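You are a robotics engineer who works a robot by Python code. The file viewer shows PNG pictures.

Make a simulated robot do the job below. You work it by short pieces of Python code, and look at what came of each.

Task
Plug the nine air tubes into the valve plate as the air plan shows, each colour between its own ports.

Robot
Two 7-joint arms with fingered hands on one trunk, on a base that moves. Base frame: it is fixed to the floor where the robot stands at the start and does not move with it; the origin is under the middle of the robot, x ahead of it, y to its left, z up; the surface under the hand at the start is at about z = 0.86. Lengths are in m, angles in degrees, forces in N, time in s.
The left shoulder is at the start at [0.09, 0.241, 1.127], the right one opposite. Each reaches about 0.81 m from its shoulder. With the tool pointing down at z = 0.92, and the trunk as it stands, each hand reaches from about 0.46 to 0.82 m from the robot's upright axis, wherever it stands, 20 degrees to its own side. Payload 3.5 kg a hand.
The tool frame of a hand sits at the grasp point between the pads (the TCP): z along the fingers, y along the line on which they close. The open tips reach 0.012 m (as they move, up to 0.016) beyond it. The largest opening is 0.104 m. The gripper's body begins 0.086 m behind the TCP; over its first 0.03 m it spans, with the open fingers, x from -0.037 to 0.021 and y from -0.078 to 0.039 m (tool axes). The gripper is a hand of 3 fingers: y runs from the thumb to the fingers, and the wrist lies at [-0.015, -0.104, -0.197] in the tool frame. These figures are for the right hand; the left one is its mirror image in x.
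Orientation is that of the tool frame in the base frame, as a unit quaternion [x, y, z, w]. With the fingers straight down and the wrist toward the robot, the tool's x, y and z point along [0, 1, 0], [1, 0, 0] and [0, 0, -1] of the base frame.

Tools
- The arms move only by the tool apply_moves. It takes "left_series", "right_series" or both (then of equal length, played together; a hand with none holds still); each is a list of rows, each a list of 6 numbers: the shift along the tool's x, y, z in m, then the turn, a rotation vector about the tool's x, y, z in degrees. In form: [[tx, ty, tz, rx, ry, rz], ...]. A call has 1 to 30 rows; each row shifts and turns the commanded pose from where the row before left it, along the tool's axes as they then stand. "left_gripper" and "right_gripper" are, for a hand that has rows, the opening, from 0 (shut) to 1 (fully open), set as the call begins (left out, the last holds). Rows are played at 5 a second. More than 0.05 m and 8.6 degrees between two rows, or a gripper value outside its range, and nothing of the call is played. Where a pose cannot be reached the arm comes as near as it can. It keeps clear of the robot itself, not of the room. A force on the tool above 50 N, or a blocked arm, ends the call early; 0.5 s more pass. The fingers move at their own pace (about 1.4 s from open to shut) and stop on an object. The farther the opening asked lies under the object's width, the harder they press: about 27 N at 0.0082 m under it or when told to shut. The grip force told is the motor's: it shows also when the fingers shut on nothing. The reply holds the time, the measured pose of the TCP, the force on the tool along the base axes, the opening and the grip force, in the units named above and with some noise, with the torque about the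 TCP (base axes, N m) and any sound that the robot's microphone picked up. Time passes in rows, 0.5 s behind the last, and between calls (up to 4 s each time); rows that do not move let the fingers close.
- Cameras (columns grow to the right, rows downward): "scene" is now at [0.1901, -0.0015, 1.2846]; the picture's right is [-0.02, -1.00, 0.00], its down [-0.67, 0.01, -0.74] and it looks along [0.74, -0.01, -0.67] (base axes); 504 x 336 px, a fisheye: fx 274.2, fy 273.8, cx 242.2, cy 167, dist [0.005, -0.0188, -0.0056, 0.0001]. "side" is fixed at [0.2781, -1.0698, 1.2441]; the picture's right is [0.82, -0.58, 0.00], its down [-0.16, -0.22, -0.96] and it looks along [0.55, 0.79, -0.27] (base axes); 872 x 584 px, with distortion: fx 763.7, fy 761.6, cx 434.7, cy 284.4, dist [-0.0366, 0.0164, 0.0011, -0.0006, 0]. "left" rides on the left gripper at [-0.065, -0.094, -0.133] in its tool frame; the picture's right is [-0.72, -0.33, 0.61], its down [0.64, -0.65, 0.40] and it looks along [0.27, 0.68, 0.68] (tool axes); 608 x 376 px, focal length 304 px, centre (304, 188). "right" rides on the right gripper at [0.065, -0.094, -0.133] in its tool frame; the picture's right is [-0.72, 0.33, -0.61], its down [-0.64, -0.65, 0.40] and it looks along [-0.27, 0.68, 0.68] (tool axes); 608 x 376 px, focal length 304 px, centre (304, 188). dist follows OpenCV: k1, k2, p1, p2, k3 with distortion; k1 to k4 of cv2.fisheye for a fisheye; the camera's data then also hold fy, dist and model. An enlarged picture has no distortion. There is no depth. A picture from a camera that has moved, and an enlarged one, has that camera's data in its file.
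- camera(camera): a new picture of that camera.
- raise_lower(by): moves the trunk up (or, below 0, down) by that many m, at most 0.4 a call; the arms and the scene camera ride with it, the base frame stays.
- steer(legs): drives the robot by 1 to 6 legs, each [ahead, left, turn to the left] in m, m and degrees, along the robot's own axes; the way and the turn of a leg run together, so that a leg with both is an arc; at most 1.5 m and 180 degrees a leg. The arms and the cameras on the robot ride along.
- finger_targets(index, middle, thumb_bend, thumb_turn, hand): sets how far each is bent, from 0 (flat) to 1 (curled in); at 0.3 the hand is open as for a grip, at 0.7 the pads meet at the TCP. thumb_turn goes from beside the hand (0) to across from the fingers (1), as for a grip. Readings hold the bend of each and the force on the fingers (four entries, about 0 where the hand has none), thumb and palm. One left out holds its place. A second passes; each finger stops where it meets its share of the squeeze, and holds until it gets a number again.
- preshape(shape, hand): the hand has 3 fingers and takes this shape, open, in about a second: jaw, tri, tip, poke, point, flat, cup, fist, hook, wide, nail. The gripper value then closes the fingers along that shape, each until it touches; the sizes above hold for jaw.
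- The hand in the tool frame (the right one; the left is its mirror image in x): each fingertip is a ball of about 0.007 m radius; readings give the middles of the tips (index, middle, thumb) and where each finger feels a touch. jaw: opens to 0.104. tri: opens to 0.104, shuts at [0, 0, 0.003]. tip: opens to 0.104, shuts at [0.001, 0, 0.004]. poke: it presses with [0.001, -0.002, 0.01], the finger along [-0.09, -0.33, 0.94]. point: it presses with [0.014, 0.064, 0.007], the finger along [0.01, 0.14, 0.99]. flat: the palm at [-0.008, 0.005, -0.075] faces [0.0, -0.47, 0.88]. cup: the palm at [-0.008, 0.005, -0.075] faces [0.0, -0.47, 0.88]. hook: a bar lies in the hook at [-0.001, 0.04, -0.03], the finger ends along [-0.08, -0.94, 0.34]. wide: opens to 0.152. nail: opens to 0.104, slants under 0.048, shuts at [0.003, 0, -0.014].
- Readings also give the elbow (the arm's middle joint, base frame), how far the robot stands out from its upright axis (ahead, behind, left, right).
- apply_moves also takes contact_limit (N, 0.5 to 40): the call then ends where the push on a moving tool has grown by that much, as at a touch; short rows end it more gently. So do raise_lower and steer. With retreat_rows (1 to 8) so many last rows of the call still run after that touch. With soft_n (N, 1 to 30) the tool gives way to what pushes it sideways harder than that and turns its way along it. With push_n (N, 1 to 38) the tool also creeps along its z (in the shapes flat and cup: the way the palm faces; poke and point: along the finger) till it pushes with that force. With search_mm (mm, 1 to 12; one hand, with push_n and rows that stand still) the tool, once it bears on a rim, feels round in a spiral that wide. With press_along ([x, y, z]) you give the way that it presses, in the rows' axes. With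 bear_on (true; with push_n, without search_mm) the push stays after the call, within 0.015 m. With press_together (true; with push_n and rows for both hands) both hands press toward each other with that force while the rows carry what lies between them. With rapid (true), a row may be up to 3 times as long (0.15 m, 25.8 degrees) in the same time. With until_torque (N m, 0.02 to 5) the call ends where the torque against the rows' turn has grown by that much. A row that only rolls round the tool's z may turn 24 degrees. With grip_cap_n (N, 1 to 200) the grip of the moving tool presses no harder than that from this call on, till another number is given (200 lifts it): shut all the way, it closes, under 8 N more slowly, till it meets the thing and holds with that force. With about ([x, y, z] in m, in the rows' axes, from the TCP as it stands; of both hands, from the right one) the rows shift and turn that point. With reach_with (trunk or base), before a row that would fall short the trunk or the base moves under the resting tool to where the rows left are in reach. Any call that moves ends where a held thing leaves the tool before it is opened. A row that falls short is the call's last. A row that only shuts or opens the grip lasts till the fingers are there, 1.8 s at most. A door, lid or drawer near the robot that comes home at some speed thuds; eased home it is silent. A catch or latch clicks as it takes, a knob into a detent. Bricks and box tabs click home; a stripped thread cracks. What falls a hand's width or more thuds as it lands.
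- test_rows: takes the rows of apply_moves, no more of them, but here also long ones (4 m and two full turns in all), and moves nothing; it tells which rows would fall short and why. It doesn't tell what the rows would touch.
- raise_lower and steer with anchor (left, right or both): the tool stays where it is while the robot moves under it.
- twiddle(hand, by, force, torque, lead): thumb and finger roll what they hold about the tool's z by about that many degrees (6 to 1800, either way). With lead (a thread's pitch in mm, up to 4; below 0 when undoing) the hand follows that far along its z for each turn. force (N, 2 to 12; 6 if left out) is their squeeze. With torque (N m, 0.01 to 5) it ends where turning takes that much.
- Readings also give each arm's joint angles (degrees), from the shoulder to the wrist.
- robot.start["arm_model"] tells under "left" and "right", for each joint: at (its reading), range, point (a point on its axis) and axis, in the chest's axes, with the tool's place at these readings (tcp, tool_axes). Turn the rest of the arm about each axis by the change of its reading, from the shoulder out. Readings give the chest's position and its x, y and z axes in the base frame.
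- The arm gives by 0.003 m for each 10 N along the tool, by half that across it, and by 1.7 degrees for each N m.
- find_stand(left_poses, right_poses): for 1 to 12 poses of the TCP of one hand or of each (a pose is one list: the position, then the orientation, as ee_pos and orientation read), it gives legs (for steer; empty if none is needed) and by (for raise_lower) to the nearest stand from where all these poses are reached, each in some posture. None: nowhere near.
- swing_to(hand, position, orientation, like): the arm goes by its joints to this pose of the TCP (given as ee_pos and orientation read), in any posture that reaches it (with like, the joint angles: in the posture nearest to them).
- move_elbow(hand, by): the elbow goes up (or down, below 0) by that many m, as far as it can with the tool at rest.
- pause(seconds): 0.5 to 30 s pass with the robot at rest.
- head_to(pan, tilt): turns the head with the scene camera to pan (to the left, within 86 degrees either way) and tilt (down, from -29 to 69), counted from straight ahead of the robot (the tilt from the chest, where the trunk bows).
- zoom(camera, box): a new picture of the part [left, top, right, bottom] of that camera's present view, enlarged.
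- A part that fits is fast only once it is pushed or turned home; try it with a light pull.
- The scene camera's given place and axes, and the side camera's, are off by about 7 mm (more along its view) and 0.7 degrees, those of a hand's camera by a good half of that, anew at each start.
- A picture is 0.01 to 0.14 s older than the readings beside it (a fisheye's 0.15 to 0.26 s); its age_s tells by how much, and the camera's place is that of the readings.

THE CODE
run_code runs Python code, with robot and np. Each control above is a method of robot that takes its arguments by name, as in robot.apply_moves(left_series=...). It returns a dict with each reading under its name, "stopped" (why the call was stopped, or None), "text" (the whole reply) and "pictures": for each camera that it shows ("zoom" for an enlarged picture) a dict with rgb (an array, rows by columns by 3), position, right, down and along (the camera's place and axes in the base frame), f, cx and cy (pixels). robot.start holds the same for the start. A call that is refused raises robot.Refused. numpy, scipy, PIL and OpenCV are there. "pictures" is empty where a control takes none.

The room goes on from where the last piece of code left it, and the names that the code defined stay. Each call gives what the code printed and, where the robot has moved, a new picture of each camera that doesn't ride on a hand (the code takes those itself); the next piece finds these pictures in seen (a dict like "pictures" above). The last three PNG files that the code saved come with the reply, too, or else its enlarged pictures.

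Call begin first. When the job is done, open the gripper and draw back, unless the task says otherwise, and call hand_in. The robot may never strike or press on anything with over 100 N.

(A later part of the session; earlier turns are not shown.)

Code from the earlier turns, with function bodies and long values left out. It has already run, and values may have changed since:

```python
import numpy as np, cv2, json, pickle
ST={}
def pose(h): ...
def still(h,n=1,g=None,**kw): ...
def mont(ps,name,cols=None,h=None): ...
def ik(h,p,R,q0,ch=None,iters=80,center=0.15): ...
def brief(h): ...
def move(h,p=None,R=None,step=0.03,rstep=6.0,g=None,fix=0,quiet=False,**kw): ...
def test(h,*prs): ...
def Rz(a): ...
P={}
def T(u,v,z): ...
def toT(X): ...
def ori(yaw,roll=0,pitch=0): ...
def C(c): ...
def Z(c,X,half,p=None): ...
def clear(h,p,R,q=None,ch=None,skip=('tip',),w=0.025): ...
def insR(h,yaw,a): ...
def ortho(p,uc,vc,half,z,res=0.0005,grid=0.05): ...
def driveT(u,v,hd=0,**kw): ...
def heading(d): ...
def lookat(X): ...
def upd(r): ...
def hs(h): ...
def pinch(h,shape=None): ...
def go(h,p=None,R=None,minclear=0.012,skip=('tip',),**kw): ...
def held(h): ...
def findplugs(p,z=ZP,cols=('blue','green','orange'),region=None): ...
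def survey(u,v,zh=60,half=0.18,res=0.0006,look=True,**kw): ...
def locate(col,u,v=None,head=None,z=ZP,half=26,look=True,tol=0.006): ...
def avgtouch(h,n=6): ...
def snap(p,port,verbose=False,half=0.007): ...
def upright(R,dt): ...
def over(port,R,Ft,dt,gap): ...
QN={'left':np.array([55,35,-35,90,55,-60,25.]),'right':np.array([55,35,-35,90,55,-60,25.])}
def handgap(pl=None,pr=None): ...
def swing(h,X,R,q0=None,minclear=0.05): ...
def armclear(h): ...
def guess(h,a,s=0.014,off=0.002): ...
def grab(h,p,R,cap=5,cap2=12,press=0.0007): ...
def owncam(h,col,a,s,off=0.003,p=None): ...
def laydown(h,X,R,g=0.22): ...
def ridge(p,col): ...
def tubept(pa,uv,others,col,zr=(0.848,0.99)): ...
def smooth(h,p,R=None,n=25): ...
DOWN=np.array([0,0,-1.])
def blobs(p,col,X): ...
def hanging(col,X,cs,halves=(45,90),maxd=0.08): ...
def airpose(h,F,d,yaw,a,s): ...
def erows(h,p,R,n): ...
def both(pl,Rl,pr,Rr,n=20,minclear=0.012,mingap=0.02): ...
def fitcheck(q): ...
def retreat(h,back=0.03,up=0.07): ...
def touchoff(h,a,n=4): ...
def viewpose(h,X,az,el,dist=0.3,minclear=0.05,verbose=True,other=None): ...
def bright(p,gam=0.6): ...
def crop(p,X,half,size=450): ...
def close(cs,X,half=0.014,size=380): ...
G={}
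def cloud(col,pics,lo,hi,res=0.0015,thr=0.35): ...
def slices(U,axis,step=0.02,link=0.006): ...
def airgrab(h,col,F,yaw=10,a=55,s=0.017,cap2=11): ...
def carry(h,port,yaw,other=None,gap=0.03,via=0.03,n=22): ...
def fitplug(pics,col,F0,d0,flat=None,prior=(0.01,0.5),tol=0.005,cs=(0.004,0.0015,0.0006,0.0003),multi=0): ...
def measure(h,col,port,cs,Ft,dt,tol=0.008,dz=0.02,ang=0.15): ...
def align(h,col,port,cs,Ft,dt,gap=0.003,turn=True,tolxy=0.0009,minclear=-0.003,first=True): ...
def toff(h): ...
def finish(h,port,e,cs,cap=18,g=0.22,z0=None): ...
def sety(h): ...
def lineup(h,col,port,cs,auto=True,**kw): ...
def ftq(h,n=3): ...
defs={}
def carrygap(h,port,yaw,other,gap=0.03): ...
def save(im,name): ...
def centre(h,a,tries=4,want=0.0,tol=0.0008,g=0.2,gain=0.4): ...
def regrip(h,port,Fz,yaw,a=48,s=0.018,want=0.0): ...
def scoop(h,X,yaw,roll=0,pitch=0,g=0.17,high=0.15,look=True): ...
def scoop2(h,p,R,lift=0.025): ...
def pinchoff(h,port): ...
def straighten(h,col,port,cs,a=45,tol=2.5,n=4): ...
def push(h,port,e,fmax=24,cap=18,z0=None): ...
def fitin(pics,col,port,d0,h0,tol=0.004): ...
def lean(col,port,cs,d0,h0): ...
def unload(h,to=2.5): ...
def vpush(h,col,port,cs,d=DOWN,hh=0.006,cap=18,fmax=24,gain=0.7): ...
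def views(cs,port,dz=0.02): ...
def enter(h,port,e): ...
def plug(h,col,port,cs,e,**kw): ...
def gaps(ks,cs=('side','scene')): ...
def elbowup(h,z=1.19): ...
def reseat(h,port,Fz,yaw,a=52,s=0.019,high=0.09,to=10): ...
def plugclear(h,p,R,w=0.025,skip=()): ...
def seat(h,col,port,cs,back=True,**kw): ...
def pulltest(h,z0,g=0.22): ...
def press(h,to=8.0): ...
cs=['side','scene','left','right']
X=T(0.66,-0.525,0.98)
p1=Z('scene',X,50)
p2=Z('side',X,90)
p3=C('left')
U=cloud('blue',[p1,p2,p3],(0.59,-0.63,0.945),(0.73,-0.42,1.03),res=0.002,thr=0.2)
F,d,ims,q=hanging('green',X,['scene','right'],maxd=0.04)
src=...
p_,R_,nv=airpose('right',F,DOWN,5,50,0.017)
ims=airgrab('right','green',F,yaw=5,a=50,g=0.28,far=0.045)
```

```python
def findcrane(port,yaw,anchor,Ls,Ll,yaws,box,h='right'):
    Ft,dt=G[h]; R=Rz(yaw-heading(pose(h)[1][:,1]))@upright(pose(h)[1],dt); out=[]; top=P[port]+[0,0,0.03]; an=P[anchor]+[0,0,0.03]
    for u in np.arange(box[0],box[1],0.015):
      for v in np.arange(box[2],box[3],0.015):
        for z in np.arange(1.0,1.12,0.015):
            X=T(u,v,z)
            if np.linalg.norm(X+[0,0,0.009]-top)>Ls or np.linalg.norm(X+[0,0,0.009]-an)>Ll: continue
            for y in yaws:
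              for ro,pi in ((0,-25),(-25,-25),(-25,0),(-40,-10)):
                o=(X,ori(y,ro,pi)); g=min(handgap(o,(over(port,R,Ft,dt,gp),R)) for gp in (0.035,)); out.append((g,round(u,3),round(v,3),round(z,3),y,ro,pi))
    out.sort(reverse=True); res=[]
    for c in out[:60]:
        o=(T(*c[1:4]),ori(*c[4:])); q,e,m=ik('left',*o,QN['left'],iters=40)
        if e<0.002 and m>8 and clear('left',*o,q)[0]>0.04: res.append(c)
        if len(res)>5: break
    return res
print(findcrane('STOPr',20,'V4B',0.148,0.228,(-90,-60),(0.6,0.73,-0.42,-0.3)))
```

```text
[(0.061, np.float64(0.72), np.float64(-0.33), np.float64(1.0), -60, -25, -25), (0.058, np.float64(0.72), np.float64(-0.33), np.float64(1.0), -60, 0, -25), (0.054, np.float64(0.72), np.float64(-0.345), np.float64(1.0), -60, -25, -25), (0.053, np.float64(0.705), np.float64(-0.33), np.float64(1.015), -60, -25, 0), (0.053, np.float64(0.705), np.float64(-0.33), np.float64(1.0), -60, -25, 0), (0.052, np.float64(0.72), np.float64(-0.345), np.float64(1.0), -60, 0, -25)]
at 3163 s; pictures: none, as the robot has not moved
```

```python
Ft,dt=G['right']; R=Rz(15-heading(pose('right')[1][:,1]))@upright(pose('right')[1],dt)
tipat=lambda X:X-R@(Ft+dt*0.011)
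g=both(T(0.71,-0.47,1.168),ori(-75,-5,-20),tipat(T(0.635,-0.45,0.985)),R,n=16); print(g)
g=both(T(0.715,-0.44,1.14),ori(-65,-15,-20),tipat(T(0.61,-0.40,0.965)),R,n=14); print(g,brief('left'))
still('left',6,g=0.6)
p0,R0=pose('left'); r=move('left',p0-R0[:,2]*0.05+[0,0,0.04],R0,step=0.012,quiet=True)
go('left',T(0.58,-0.25,1.24),ori(-30,-20,-10),quiet=True)
print(touchoff('right',50,4))
smooth('right',over('STOPr',R,Ft,dt,0.022),R,n=12); elbowup('right',1.2); still('right',3); print(hs('right'))
X=P['STOPr']+[0,0,0.03]; lookat(X)
mont([Z('scene',X,22),Z('side',X,40)],'a.png',h=380)
cs=['side','scene','right']
lineup('right','green','STOPr',cs,auto=False)
print(G['e'],touchoff('right',50,3),hs('right'))
```

```text
0.0610370432286388
0.05700962657608434 left p=[ 0.7844 -0.299   1.1389] z=[ 0.   -0.42 -0.91] y=[ 0.63 -0.71  0.33] F=[-0.8, 1.2, -1.9] w=0.0 ff=9.7 q=[89.7, 17.3, -53.0, 58.2, 100.6, -68.9, -22.7]
-0.0007823456428408737
t=3181.1 w=0.0034 ff=8.2 F=[0.45, -0.3, 0.0] ffs=[8.4, 0.0, 8.4] tips=[0.0011, 0.0085, 0.0058],[0.001, -0.0124, 0.0028] touch=[[0.002, 0.0052, 0.0047], None, [0.0001, -0.0078, 0.0045]]
a=50 ytilt=-2 s=16.0 off=0.9 offy=-1.6 | tilt=2.3 tip [-0.9  1.3 23.7] [(189, 0.73), (147, 0.43), (179, 0.45)] [(1, [-0.1, 0.0]), (1, [-0.3, -0.1]), (1, [-0.3, 0.8])]
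a=51 ytilt=-2 s=15.2 off=1.9 offy=0.1 | tilt=2.4 tip [1.2 0.2 3.7] [(205, 0.65), (138, 0.53), (168, 0.27)] [(1, [-0.0, -0.0]), (1, [0.1, -0.3]), None]
a=51 ytilt=-3 s=16.3 off=1.1 offy=-2.0 | tilt=3.4 tip [-0.7 -1.1  2.8] [(197, 0.65), (137, 0.53), (168, 0.17)] [(1, [-0.0, 0.0]), (1, [0.0, -0.2]), None]
a=50 ytilt=-2 s=15.6 off=0.5 offy=-3.4 | tilt=2.2 tip [-0.  -0.3  3.8] [(197, 0.68), (136, 0.54), (168, 0.51)] [(1, [-0.0, -0.0]), (1, [0.2, -0.3]), None]
[-0.0001  0.0003 -0.0038] -0.0006125268751888724 t=3186.4 w=0.0033 ff=7.4 F=[-0.12, 0.24, 0.42] ffs=[8.5, 0.0, 8.5] tips=[0.0011, 0.0085, 0.0058],[0.001, -0.0124, 0.0028] touch=[[0.001, 0.0053, 0.0056], None, [-0.0007, -0.0082, 0.0044]]
at 3186 s; pictures: scene, side, a.png, b.png
```

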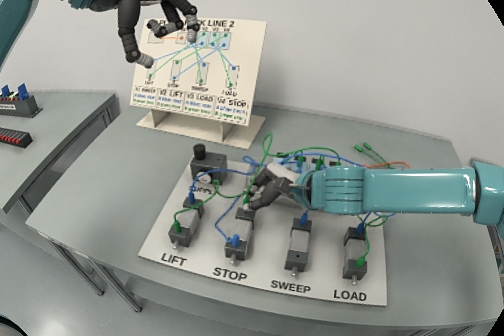

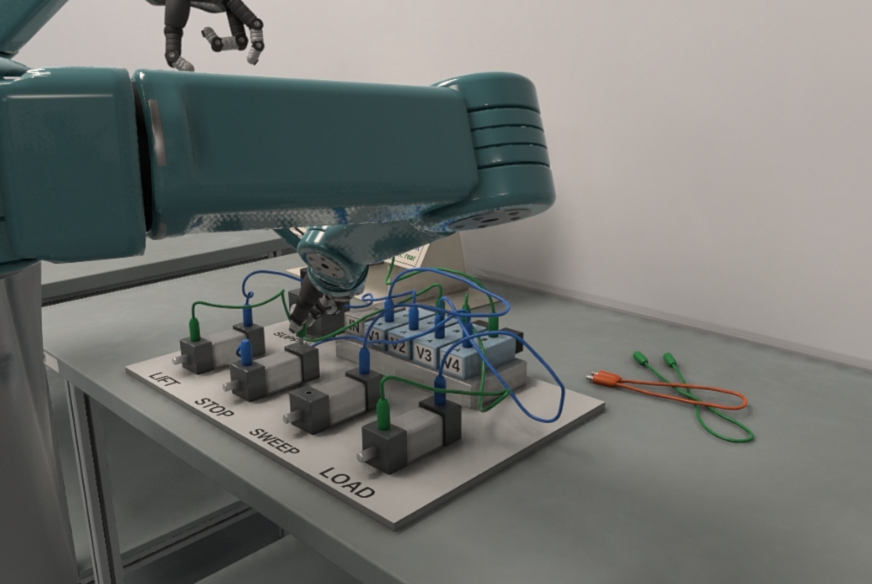

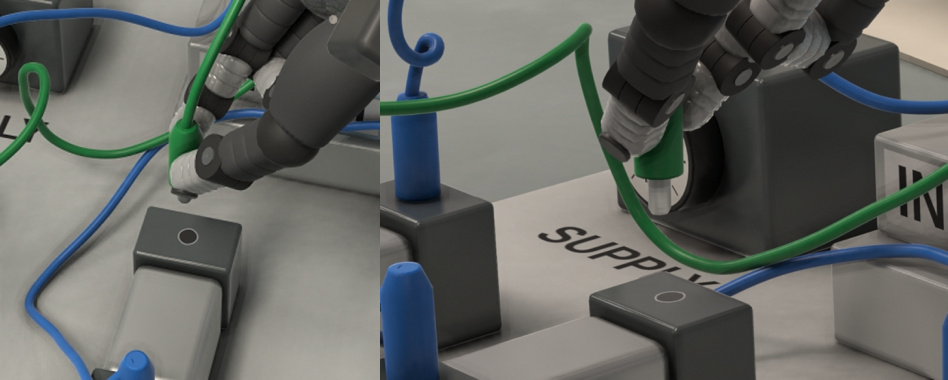

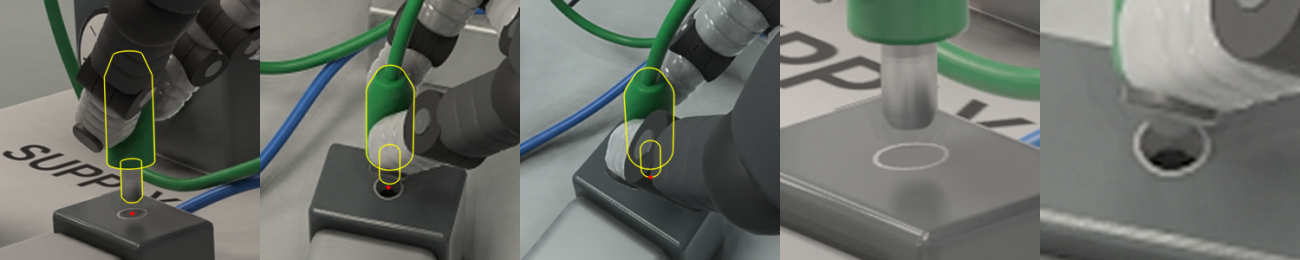

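```python
plug('right','green','STOPr',cs,G['e'])
```

```text
enter [-0.2 -0.   0. ] 0.3:-0.0(0.4,0.3) 0.6:-0.3(0.3,0.2) 1.1:0.5(0.7,-0.0) 1.6:1.2(0.9,0.0) 2.7:2.1(0.5,-0.1) 4.2:3.4(0.6,-0.3)
vpush h7.8(-2,-2)>3.8(1.4,-0.0)[-1] h6.2(-1,-1)>5.2(0.8,0.0)[-1] h5.7(-2,0)>5.8(1.4,0.1)[-0] h5.5(-1,1)>8.3(0.4,-0.3)[0] h4.8(-1,-1)>9.9(0.9,-0.3)[-1] h4.3(-1,0)>10.9(2.2,0.2)[-1] h3.7(0,-0)>9.3(1.9,0.5)[-1] SNAP
pull 11.6:5.7 12.6:1.2 12.3:-1.7 9.7:-4.7 HOLDS
press -2.5 2.2 5.0 4.9 7.8 8.7 9.4 12.2
at 3225 s; pictures: scene, side, a.png
```

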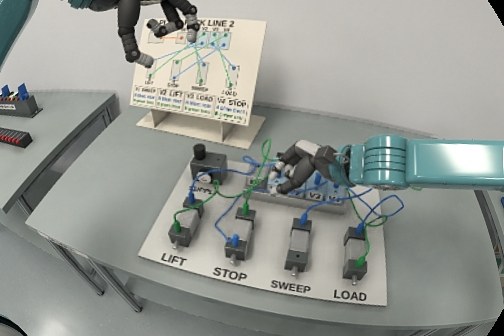

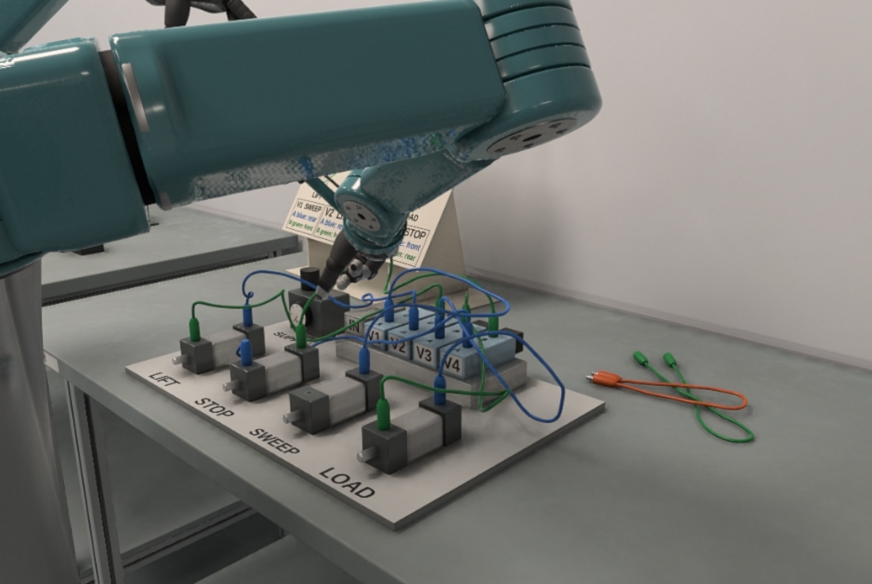

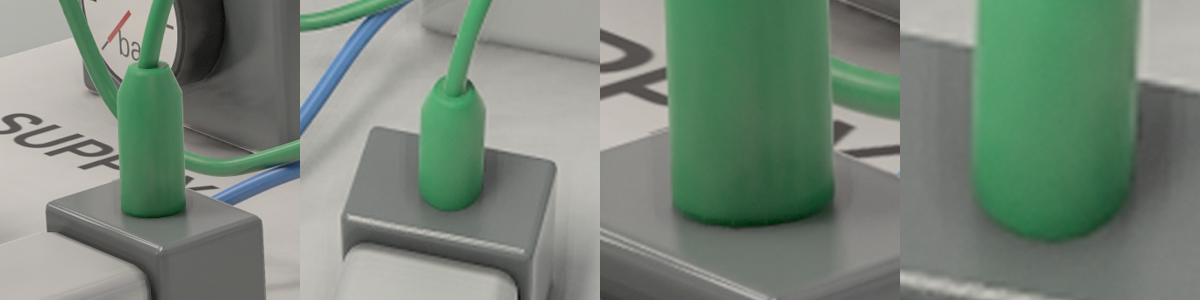

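```python
p0,R0=pose('right'); r=move('right',p0+T(-0.03,-0.04,0.12),R0,step=0.012,contact_limit=5,quiet=True); print(r['stopped'])
go('right',T(0.55,-0.75,1.30),ori(30,10,-10),quiet=True)
Xc=T(0.70,-0.39,0.97); lookat(Xc); p1=Z('scene',Xc,65); p2=Z('side',Xc,110); p3=C('left')
mont([p1,p2],'a.png',h=620); save(p3,'b.png')
U=cloud('green',[p1,p2,p3],(0.59,-0.55,0.93),(0.80,-0.30,1.10),res=0.002,thr=0.15); slices(U,2,0.02)
```

```text
None
0.604 -0.355 0.940(0) ; 0.758 -0.538 0.940(0) ; 0.761 -0.449 0.940(0) ; 0.753 -0.445 0.940(0) ; 0.765 -0.492 0.940(0) ; 0.755 -0.489 0.940(0)
0.593 -0.334 0.960(0) ; 0.615 -0.360 0.960(0) ; 0.750 -0.357 0.960(0) ; 0.755 -0.493 0.960(0) ; 0.749 -0.501 0.960(0) ; 0.716 -0.387 0.960(0) ; 0.720 -0.400 0.960(0) ; 0.749 -0.431 0.960(0) ; 0.759 -0.446 0.960(0)
0.634 -0.367 0.980(0) ; 0.750 -0.363 0.980(0) ; 0.727 -0.433 0.980(0) ; 0.714 -0.489 0.980(0) ; 0.754 -0.518 0.980(0)
0.731 -0.374 1.000(0) ; 0.695 -0.368 1.000(0) ; 0.682 -0.376 1.000(0)
at 3235 s; pictures: scene, side, a.png, b.png
```

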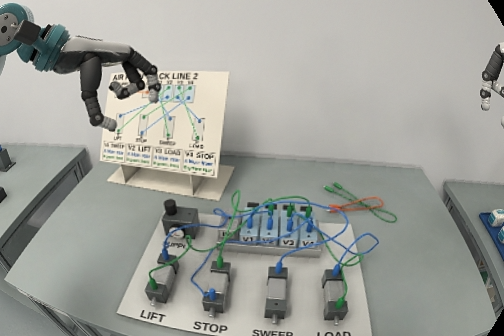

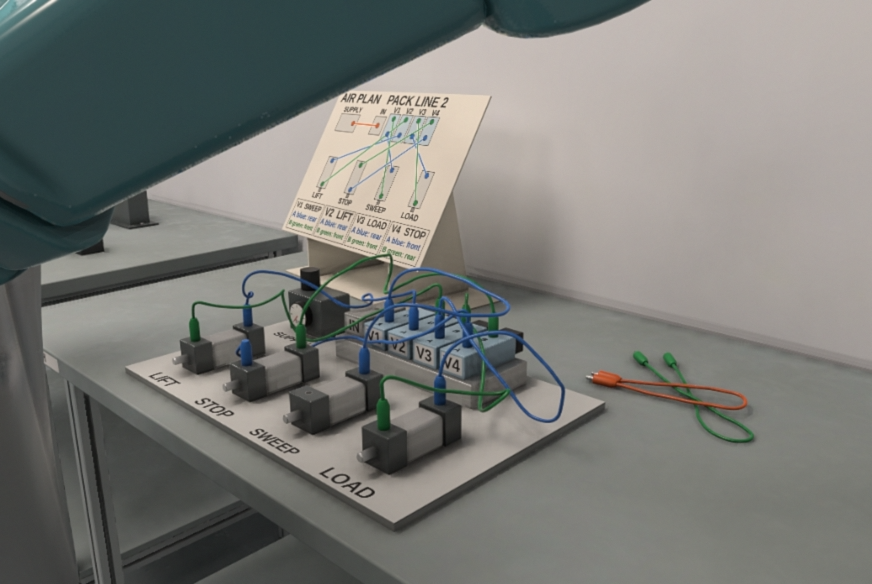

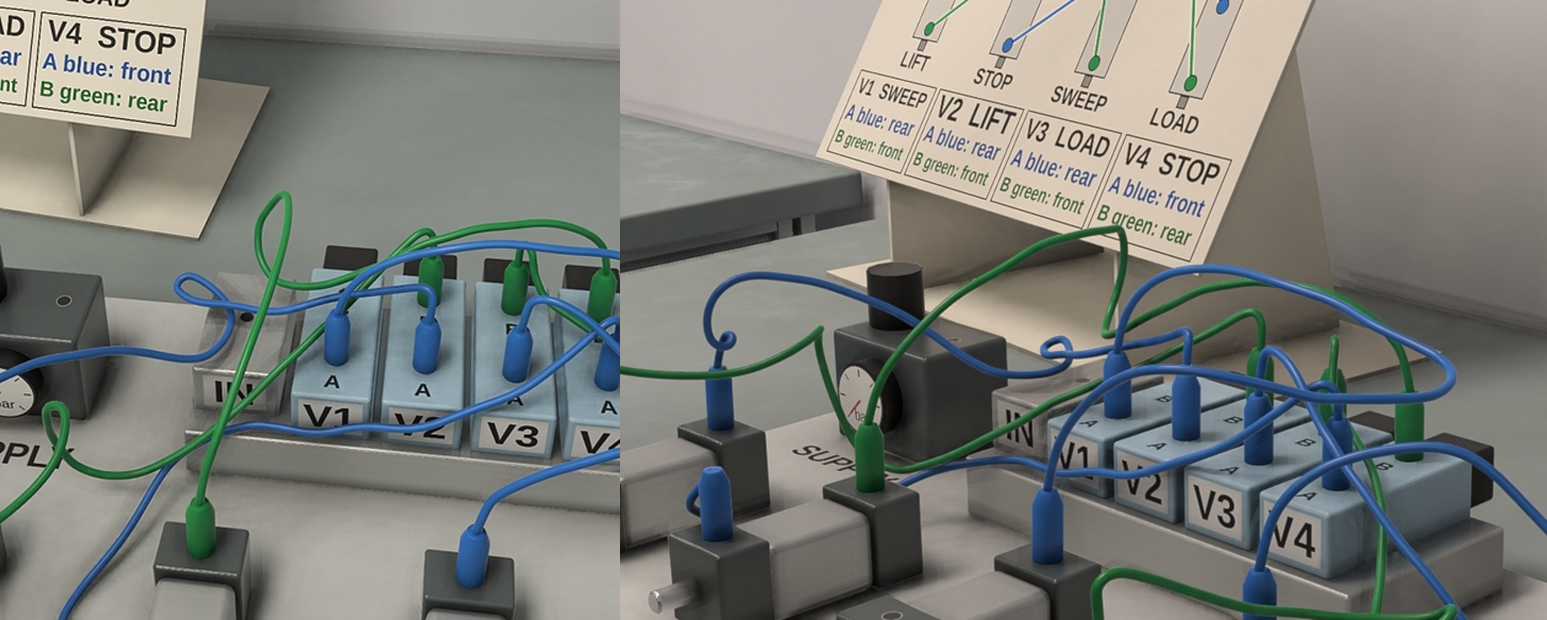

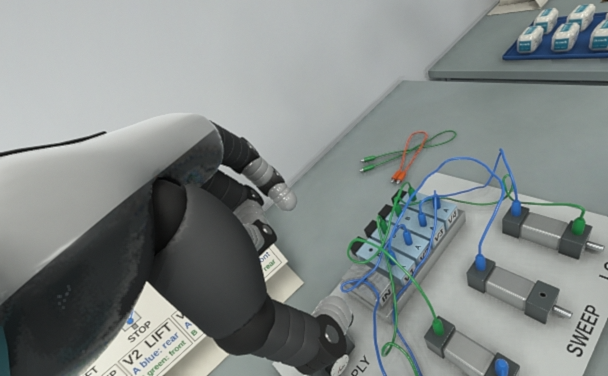

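```python
U=cloud('green',[p1,p2],(0.64,-0.41,0.985),(0.77,-0.33,1.06),res=0.001,thr=0.3); slices(U,0,0.01)
print(); U=cloud('green',[p1,p2],(0.72,-0.53,0.94),(0.79,-0.34,1.0),res=0.001,thr=0.3); slices(U,1,0.015)
print(); U=cloud('blue',[p1,p2],(0.66,-0.40,0.925),(0.78,-0.25,1.0),res=0.001,thr=0.3); slices(U,1,0.01)
```

```text
0.640 -0.401 1.002(5) ; 0.641 -0.371 0.986(2)
0.650 -0.372 0.989(5)
0.660 -0.374 0.992(5) ; 0.661 -0.404 1.011(5)
0.670 -0.381 0.999(11)
0.680 -0.376 1.000(7)
0.690 -0.374 1.000(8)
0.700 -0.366 0.998(4) ; 0.700 -0.379 1.002(3)
0.710 -0.364 0.998(3) ; 0.710 -0.378 1.003(3)
0.720 -0.365 0.998(4) ; 0.720 -0.378 1.002(2)
0.730 -0.372 1.000(5)
0.740 -0.374 0.992(14)
0.749 -0.365 0.986(3)

0.733 -0.525 0.992(17) ; 0.720 -0.524 0.947(2) ; 0.720 -0.526 0.972(14)
0.782 -0.510 0.958(10) ; 0.744 -0.510 0.989(17) ; 0.732 -0.511 0.944(0)
0.755 -0.495 0.950(21) ; 0.743 -0.496 0.992(1)
0.773 -0.480 0.959(3)
0.788 -0.465 0.943(8) ; 0.730 -0.465 0.991(4)
0.727 -0.450 0.987(4) ; 0.760 -0.450 0.942(5) ; 0.727 -0.450 0.968(6) ; 0.750 -0.450 0.957(33)
0.727 -0.435 0.981(4) ; 0.750 -0.435 0.963(5) ; 0.769 -0.435 0.947(11)
0.721 -0.405 0.963(3) ; 0.742 -0.405 0.944(3)
0.727 -0.375 0.951(6) ; 0.737 -0.375 0.986(34)
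0.789 -0.359 0.950(2) ; 0.747 -0.360 0.960(38)

0.749 -0.400 0.926(2) ; 0.710 -0.400 0.938(38)
0.725 -0.390 0.940(18)
0.727 -0.380 0.934(21)
0.732 -0.370 0.927(5) ; 0.710 -0.370 0.945(12)
0.715 -0.360 0.942(13)
0.717 -0.350 0.937(17)
0.690 -0.340 0.932(12) ; 0.729 -0.340 0.933(16)
0.680 -0.330 0.938(24) ; 0.738 -0.330 0.930(12)
0.676 -0.320 0.943(25) ; 0.736 -0.320 0.927(5) ; 0.749 -0.320 0.929(8)
0.671 -0.310 0.950(30)
0.664 -0.300 0.957(11)
at 3235 s; pictures: none, as the robot has not moved
```

```python
R=ori(-90,0,0); X=T(0.695,-0.376,0.988); p=X-R@pinch('left')
print(ST['left_shape'],test('left',(p+[0,0,0.1],R),(p,R),(T(0.64,-0.41,1.05),ori(-110,0,0))).split('\n')[0][:80],plugclear('left',p,R))
go('left',p+[0,0,0.1],R,g=0.2,quiet=True,fix=1)
r=move('left',p,R,step=0.008,contact_limit=4,quiet=True); print(r['stopped'])
ims=[Z('scene',X,30),Z('side',X,55)]
still('left',8,g=0.0,grip_cap_n=6); print(hs('left'))
r=move('left',p+T(-0.02,-0.005,0.04),R,step=0.005,contact_limit=2.5,quiet=True); print(r['stopped'])
mont(ims+[Z('scene',X+[0,0,0.01],40),Z('side',X+[0,0,0.01],70)],'a.png',h=360)
```

```text
nail every row is in reach (0.0131, 'tip', 'V1A')
None
t=3246.1 w=0.0001 ff=5.8 F=[-0.04, -0.07, 0.0] ffs=[0.0, 0.0, 0.0] tips=[-0.0045, 0.0037, -0.0129],[-0.0027, -0.0064, -0.0143] touch=None
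None
at 3249 s; pictures: scene, side, a.png
```

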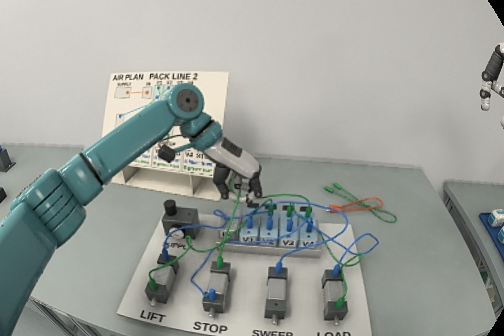

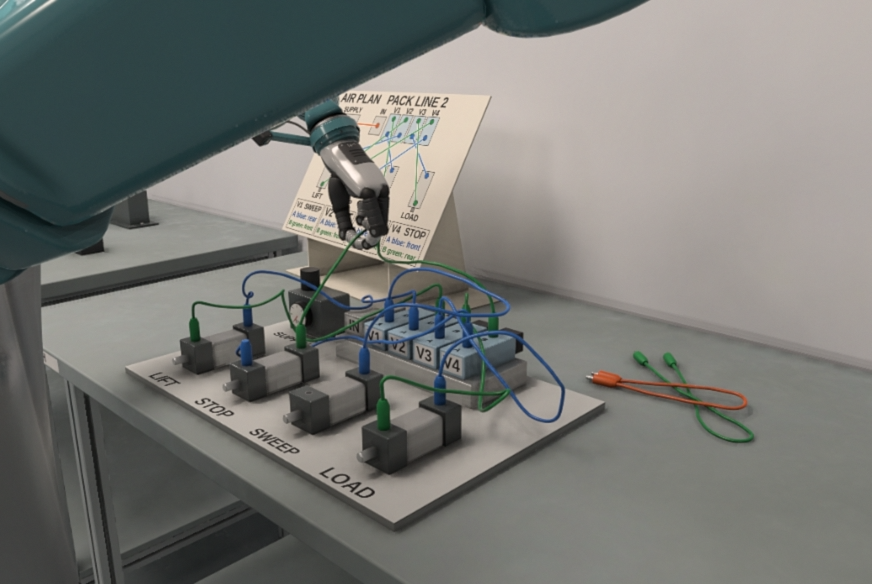

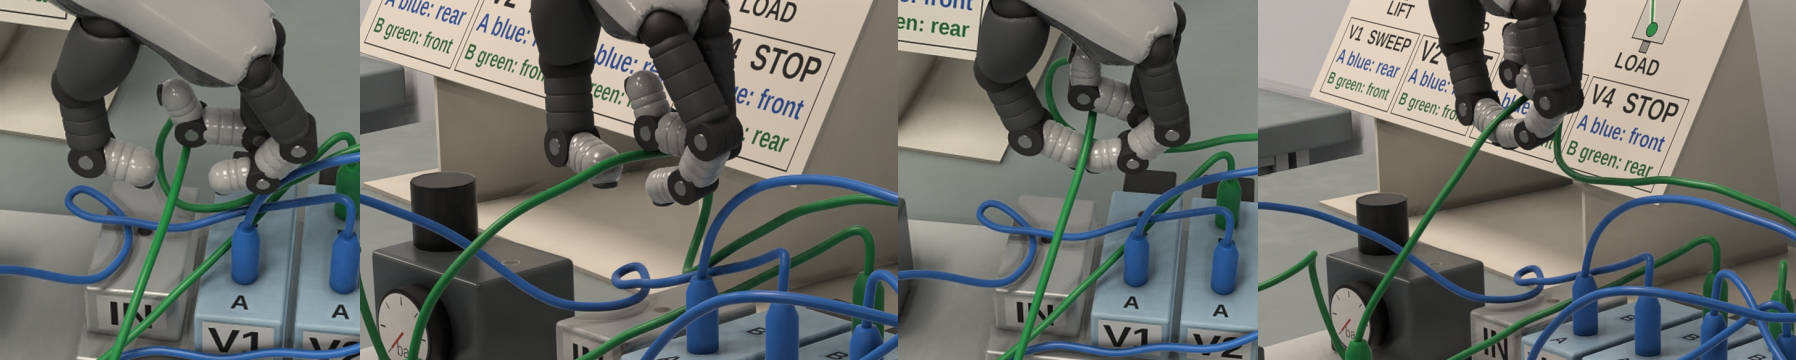

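```python
for w in [(T(0.65,-0.42,1.06),ori(-110,0,0)),(T(0.61,-0.46,1.06),ori(-125,0,0))]:
    r=move('left',*w,step=0.005,rstep=2,contact_limit=2.2,quiet=True); print(r['stopped'],brief('left'))
    if r['stopped']: break
Xc=T(0.68,-0.43,1.0); lookat(Xc)
mont([Z('scene',Xc,65),Z('side',Xc,110)],'a.png',h=560)
```

```text
None left p=[ 0.7161 -0.2919  1.0607] z=[ 0. -0. -1.] y=[-0.16 -0.99  0.  ] F=[0.4, -0.6, 0.0] w=0.0001 ff=5.7 q=[92.9, 10.5, -62.8, 51.5, 104.5, -93.8, -66.3]
None left p=[ 0.6849 -0.3371  1.0612] z=[-0.    0.01 -1.  ] y=[-0.41 -0.91 -0.01] F=[0.2, 0.4, 1.0] w=0.0001 ff=5.4 q=[92.5, 4.5, -62.8, 52.4, 105.8, -99.2, -72.7]
at 3257 s; pictures: scene, side, a.png
```

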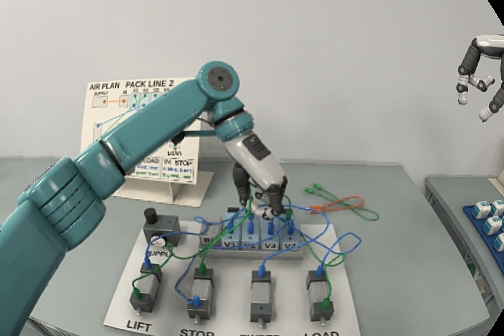

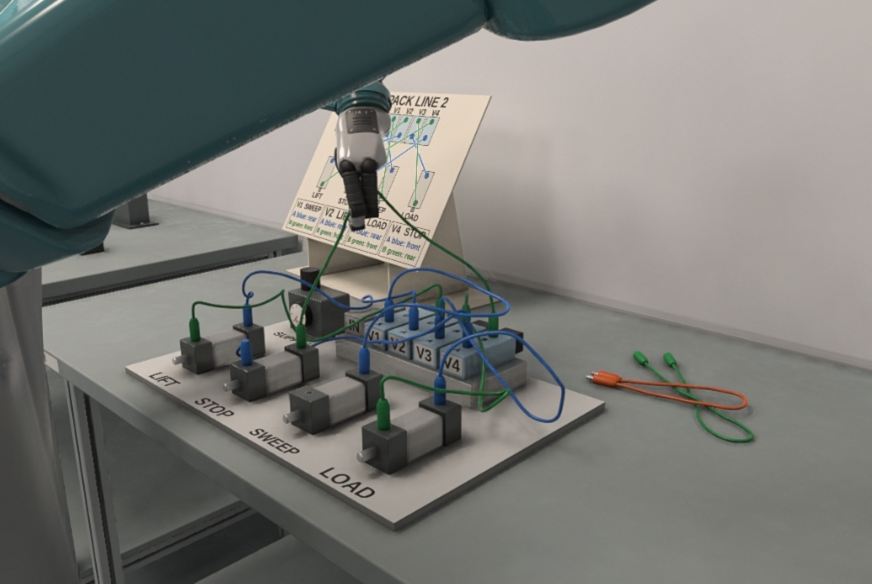

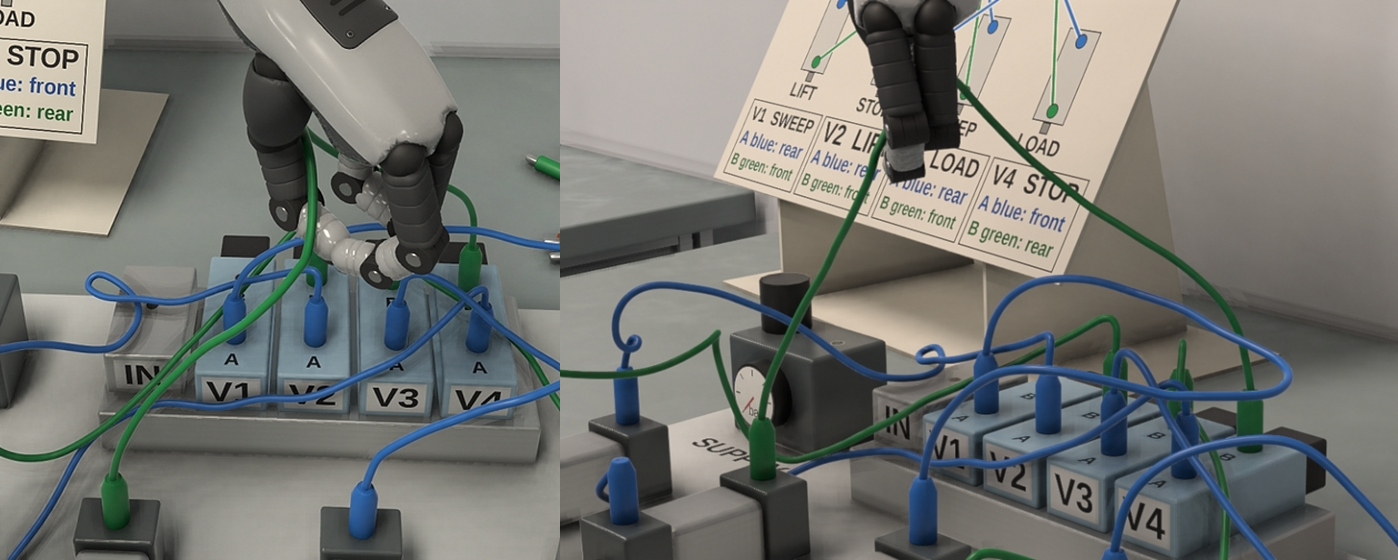

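```python
r=move('left',T(0.575,-0.495,1.025),ori(-125,0,0),step=0.005,rstep=2,contact_limit=2.2,quiet=True); print(r['stopped'])
still('left',6,g=0.7); p0,R0=pose('left')
r=move('left',p0+[0,0,0.13],R0,step=0.008,contact_limit=3,quiet=True); print(r['stopped'])
go('left',T(0.55,-0.30,1.25),ori(-40,-10,-10),quiet=True)
mont([Z('scene',Xc,65),Z('side',Xc,110)],'b.png',h=500)
driveT(0.10,-0.86,-40); print(toT(pose('left')[0]),toT(pose('right')[0]))
Xc=T(0.88,-0.72,0.86); lookat(Xc)
p1=Z('scene',Xc,55)
save(ortho(p1,0.89,-0.72,0.14,0.854,0.0004),'a.png')
```

```text
None
None
base [ 0.1024 -0.8559] -39.3
[ 0.5529 -1.0208  1.2505] [ 0.2664 -1.3674  1.3011]
at 3279 s; pictures: scene, side, b.png, a.png
```

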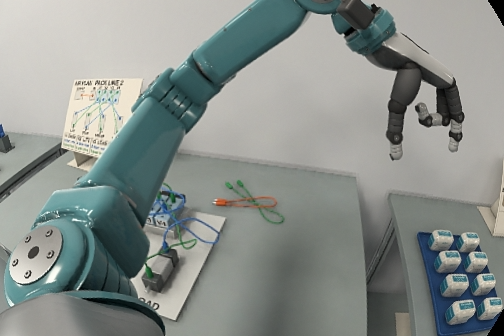

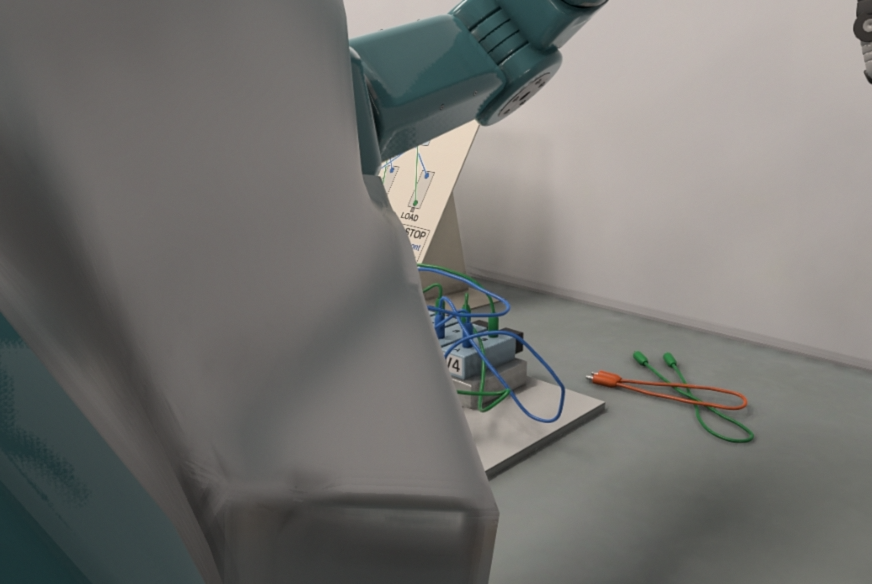

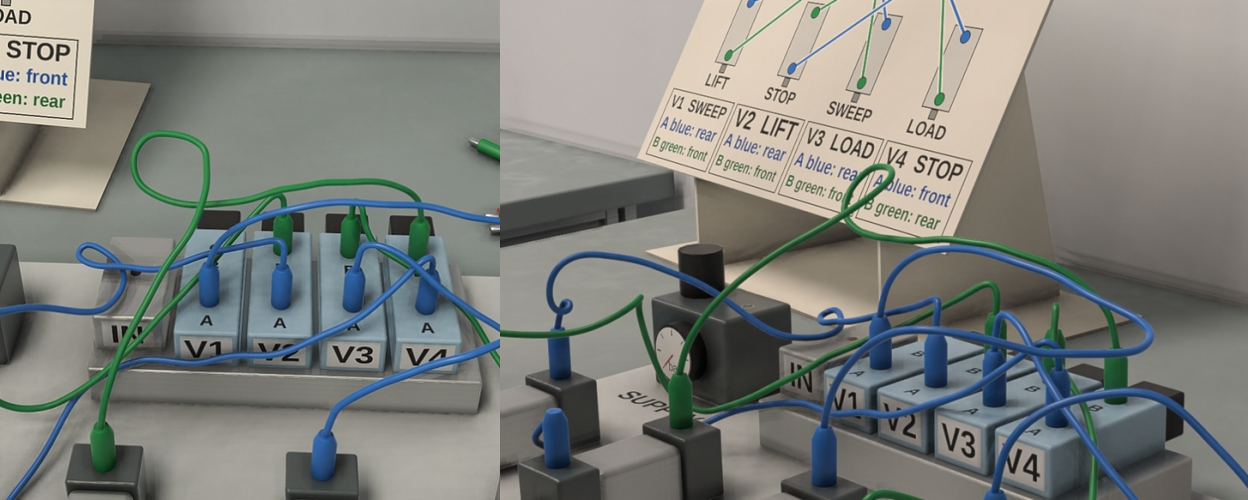

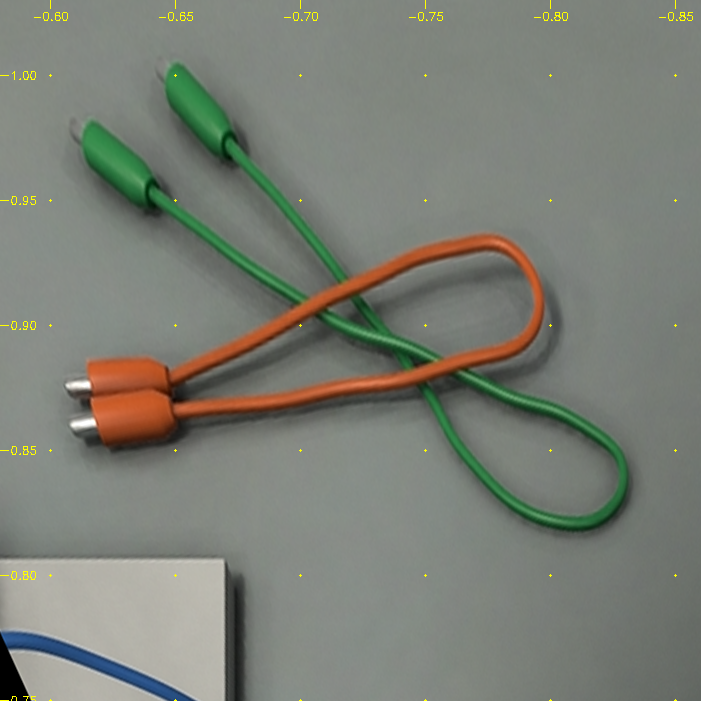

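```python
Xc=T(0.91,-0.75,0.86); p1=Z('scene',Xc,28); p2=Z('side',Xc,60)
U=cloud('orange',[p1,p2],(0.85,-0.81,0.846),(0.95,-0.68,0.885),res=0.001,thr=0.4); slices(U,1,0.015)
mont([p1,p2],'a.png',h=420)
X=T(0.925,-0.77,0.86)
for yaw in (10,0):
    R=ori(yaw,0,0); p=X-R@pinch('left','nail'); print(yaw,test('left',(p+[0,0,0.1],R),(p,R)).replace('\n',' ')[:200])
```

```text
0.902 -0.795 0.863(26)
0.884 -0.780 0.859(9) ; 0.922 -0.780 0.862(12)
0.881 -0.765 0.858(9) ; 0.921 -0.765 0.862(9)
0.877 -0.750 0.857(10) ; 0.918 -0.750 0.862(8)
0.875 -0.735 0.856(11) ; 0.912 -0.735 0.861(9)
0.874 -0.720 0.856(9) ; 0.905 -0.720 0.861(9)
0.872 -0.705 0.855(9) ; 0.900 -0.705 0.860(8)
0.869 -0.690 0.854(11) ; 0.894 -0.690 0.858(9)
10 every row is in reach left fingertips at the last pose, as now bent (base frame): [[1.092, -0.565, 0.841], [1.044, -0.573, 0.892], [1.008, -0.596, 0.842]]
0 every row is in reach left fingertips at the last pose, as now bent (base frame): [[1.094, -0.572, 0.841], [1.046, -0.572, 0.892], [1.007, -0.589, 0.842]]
at 3279 s; pictures: scene, side, a.png
```

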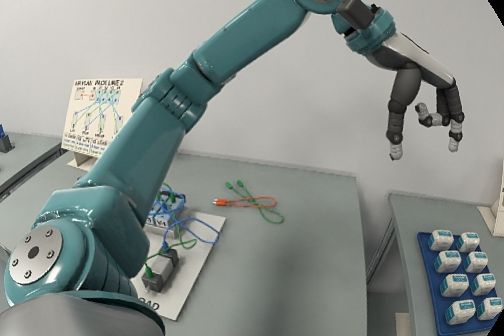

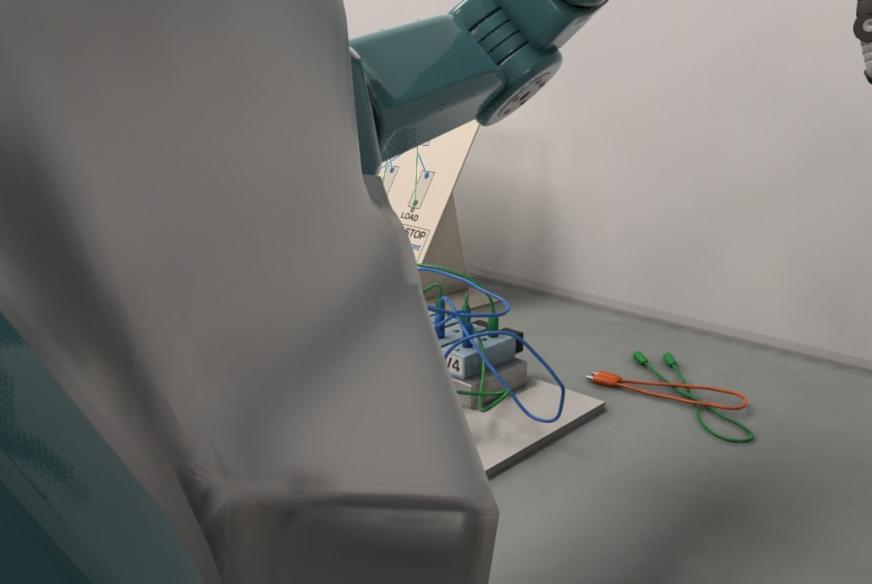

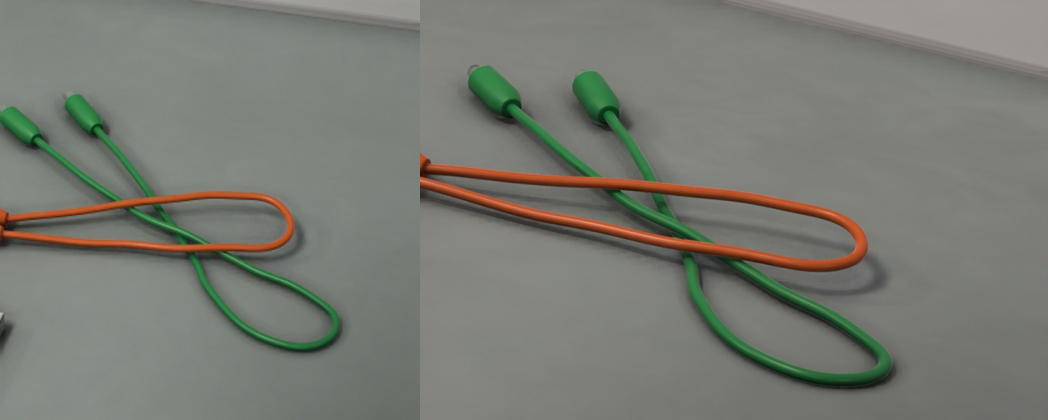

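```python
import inspect
import glob, re, ast
files=sorted(glob.glob('lib*.py'),key=lambda s:int(re.findall(r'\d+',s)[0]))
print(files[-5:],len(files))
SRC={}
for f in files:
    s=open(f).read()
    try: t=ast.parse(s)
    except Exception as e: print(f,e); continue
    for n in t.body:
        if isinstance(n,ast.FunctionDef): SRC[n.name]=ast.get_source_segment(s,n)
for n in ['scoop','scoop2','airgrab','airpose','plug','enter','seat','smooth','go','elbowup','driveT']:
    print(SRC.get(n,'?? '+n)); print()
```

```text
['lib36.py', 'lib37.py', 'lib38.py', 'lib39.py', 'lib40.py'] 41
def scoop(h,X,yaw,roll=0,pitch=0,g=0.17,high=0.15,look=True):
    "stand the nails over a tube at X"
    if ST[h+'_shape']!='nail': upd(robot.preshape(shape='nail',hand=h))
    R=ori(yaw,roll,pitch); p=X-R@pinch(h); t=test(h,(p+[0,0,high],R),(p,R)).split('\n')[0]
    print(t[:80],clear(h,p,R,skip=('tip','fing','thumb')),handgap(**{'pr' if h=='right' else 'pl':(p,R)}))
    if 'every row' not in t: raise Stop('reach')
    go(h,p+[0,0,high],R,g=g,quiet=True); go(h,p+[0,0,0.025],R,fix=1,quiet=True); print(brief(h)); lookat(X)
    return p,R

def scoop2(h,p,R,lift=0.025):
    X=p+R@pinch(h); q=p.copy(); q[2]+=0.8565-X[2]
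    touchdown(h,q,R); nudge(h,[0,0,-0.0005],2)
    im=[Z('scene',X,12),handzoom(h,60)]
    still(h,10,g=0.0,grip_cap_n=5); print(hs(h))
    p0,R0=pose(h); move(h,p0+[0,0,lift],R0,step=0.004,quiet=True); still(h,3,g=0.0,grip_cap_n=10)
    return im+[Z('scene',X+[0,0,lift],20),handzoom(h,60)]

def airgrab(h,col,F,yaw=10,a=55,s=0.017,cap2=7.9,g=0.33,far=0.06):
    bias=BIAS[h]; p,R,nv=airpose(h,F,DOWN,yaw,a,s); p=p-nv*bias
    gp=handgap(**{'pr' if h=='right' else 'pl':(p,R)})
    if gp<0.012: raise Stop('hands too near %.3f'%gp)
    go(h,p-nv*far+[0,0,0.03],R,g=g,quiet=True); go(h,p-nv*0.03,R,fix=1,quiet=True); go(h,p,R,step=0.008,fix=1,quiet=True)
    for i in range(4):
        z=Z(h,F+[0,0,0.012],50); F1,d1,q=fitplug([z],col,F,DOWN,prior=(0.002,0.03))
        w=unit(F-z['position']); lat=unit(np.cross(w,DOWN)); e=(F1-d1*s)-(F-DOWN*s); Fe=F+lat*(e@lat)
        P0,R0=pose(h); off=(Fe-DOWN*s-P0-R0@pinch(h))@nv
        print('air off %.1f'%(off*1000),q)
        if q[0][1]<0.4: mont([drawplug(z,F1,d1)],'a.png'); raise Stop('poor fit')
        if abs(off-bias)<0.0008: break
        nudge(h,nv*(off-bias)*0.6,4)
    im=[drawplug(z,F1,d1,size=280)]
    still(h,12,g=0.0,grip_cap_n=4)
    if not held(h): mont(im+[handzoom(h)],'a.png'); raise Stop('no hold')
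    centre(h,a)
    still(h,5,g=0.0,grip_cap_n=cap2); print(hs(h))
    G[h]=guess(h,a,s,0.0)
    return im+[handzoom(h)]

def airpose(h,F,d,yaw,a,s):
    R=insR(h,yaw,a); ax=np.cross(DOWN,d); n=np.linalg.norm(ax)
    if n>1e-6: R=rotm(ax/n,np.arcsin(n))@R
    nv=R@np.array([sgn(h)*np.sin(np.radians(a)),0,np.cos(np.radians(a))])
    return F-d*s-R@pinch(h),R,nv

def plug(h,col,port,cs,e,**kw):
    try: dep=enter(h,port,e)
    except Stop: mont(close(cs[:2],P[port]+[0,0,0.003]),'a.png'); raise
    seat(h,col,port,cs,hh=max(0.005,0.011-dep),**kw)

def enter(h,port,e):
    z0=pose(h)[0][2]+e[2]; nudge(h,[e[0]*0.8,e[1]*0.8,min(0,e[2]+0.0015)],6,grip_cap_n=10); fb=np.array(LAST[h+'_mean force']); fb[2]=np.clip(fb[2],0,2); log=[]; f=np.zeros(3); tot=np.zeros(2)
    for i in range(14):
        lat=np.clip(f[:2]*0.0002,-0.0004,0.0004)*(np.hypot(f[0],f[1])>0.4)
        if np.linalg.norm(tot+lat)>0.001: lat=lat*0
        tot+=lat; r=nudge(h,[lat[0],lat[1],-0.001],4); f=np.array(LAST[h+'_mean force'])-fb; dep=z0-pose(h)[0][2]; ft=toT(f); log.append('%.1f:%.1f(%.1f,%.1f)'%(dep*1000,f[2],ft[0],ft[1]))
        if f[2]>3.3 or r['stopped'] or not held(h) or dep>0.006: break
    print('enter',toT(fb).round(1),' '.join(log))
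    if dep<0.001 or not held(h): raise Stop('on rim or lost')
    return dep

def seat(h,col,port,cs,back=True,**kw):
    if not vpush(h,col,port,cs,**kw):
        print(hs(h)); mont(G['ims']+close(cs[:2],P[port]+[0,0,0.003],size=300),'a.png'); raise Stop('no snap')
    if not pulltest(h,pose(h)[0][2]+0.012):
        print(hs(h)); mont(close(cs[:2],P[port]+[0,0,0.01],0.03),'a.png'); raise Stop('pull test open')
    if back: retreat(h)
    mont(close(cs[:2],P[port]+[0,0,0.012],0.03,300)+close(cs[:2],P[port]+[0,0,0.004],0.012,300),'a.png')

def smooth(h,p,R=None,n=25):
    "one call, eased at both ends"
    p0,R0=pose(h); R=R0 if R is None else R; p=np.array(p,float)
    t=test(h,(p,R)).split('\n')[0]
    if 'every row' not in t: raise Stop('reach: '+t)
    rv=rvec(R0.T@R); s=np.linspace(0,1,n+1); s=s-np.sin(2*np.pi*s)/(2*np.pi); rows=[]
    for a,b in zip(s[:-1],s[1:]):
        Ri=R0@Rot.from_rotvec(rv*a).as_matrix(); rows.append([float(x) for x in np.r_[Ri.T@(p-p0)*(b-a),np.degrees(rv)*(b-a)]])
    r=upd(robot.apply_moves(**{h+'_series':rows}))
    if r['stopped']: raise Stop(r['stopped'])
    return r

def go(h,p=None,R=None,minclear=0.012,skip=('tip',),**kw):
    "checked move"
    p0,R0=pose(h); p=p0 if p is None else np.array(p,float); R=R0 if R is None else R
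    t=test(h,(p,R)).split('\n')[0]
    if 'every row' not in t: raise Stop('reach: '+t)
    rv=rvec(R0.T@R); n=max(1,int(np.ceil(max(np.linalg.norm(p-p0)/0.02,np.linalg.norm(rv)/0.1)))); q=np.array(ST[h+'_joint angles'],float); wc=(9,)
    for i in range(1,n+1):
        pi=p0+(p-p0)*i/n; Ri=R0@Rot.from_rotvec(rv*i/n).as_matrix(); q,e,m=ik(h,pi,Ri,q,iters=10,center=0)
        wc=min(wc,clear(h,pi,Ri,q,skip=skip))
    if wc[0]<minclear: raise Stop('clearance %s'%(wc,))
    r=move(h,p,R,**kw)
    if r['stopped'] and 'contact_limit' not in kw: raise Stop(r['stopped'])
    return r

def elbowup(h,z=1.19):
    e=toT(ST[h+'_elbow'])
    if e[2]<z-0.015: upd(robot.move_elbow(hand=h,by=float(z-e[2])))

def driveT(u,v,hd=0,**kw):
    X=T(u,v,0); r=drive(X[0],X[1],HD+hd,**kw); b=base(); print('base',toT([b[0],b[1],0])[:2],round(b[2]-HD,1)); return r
at 3279 s; pictures: none, as the robot has not moved
```

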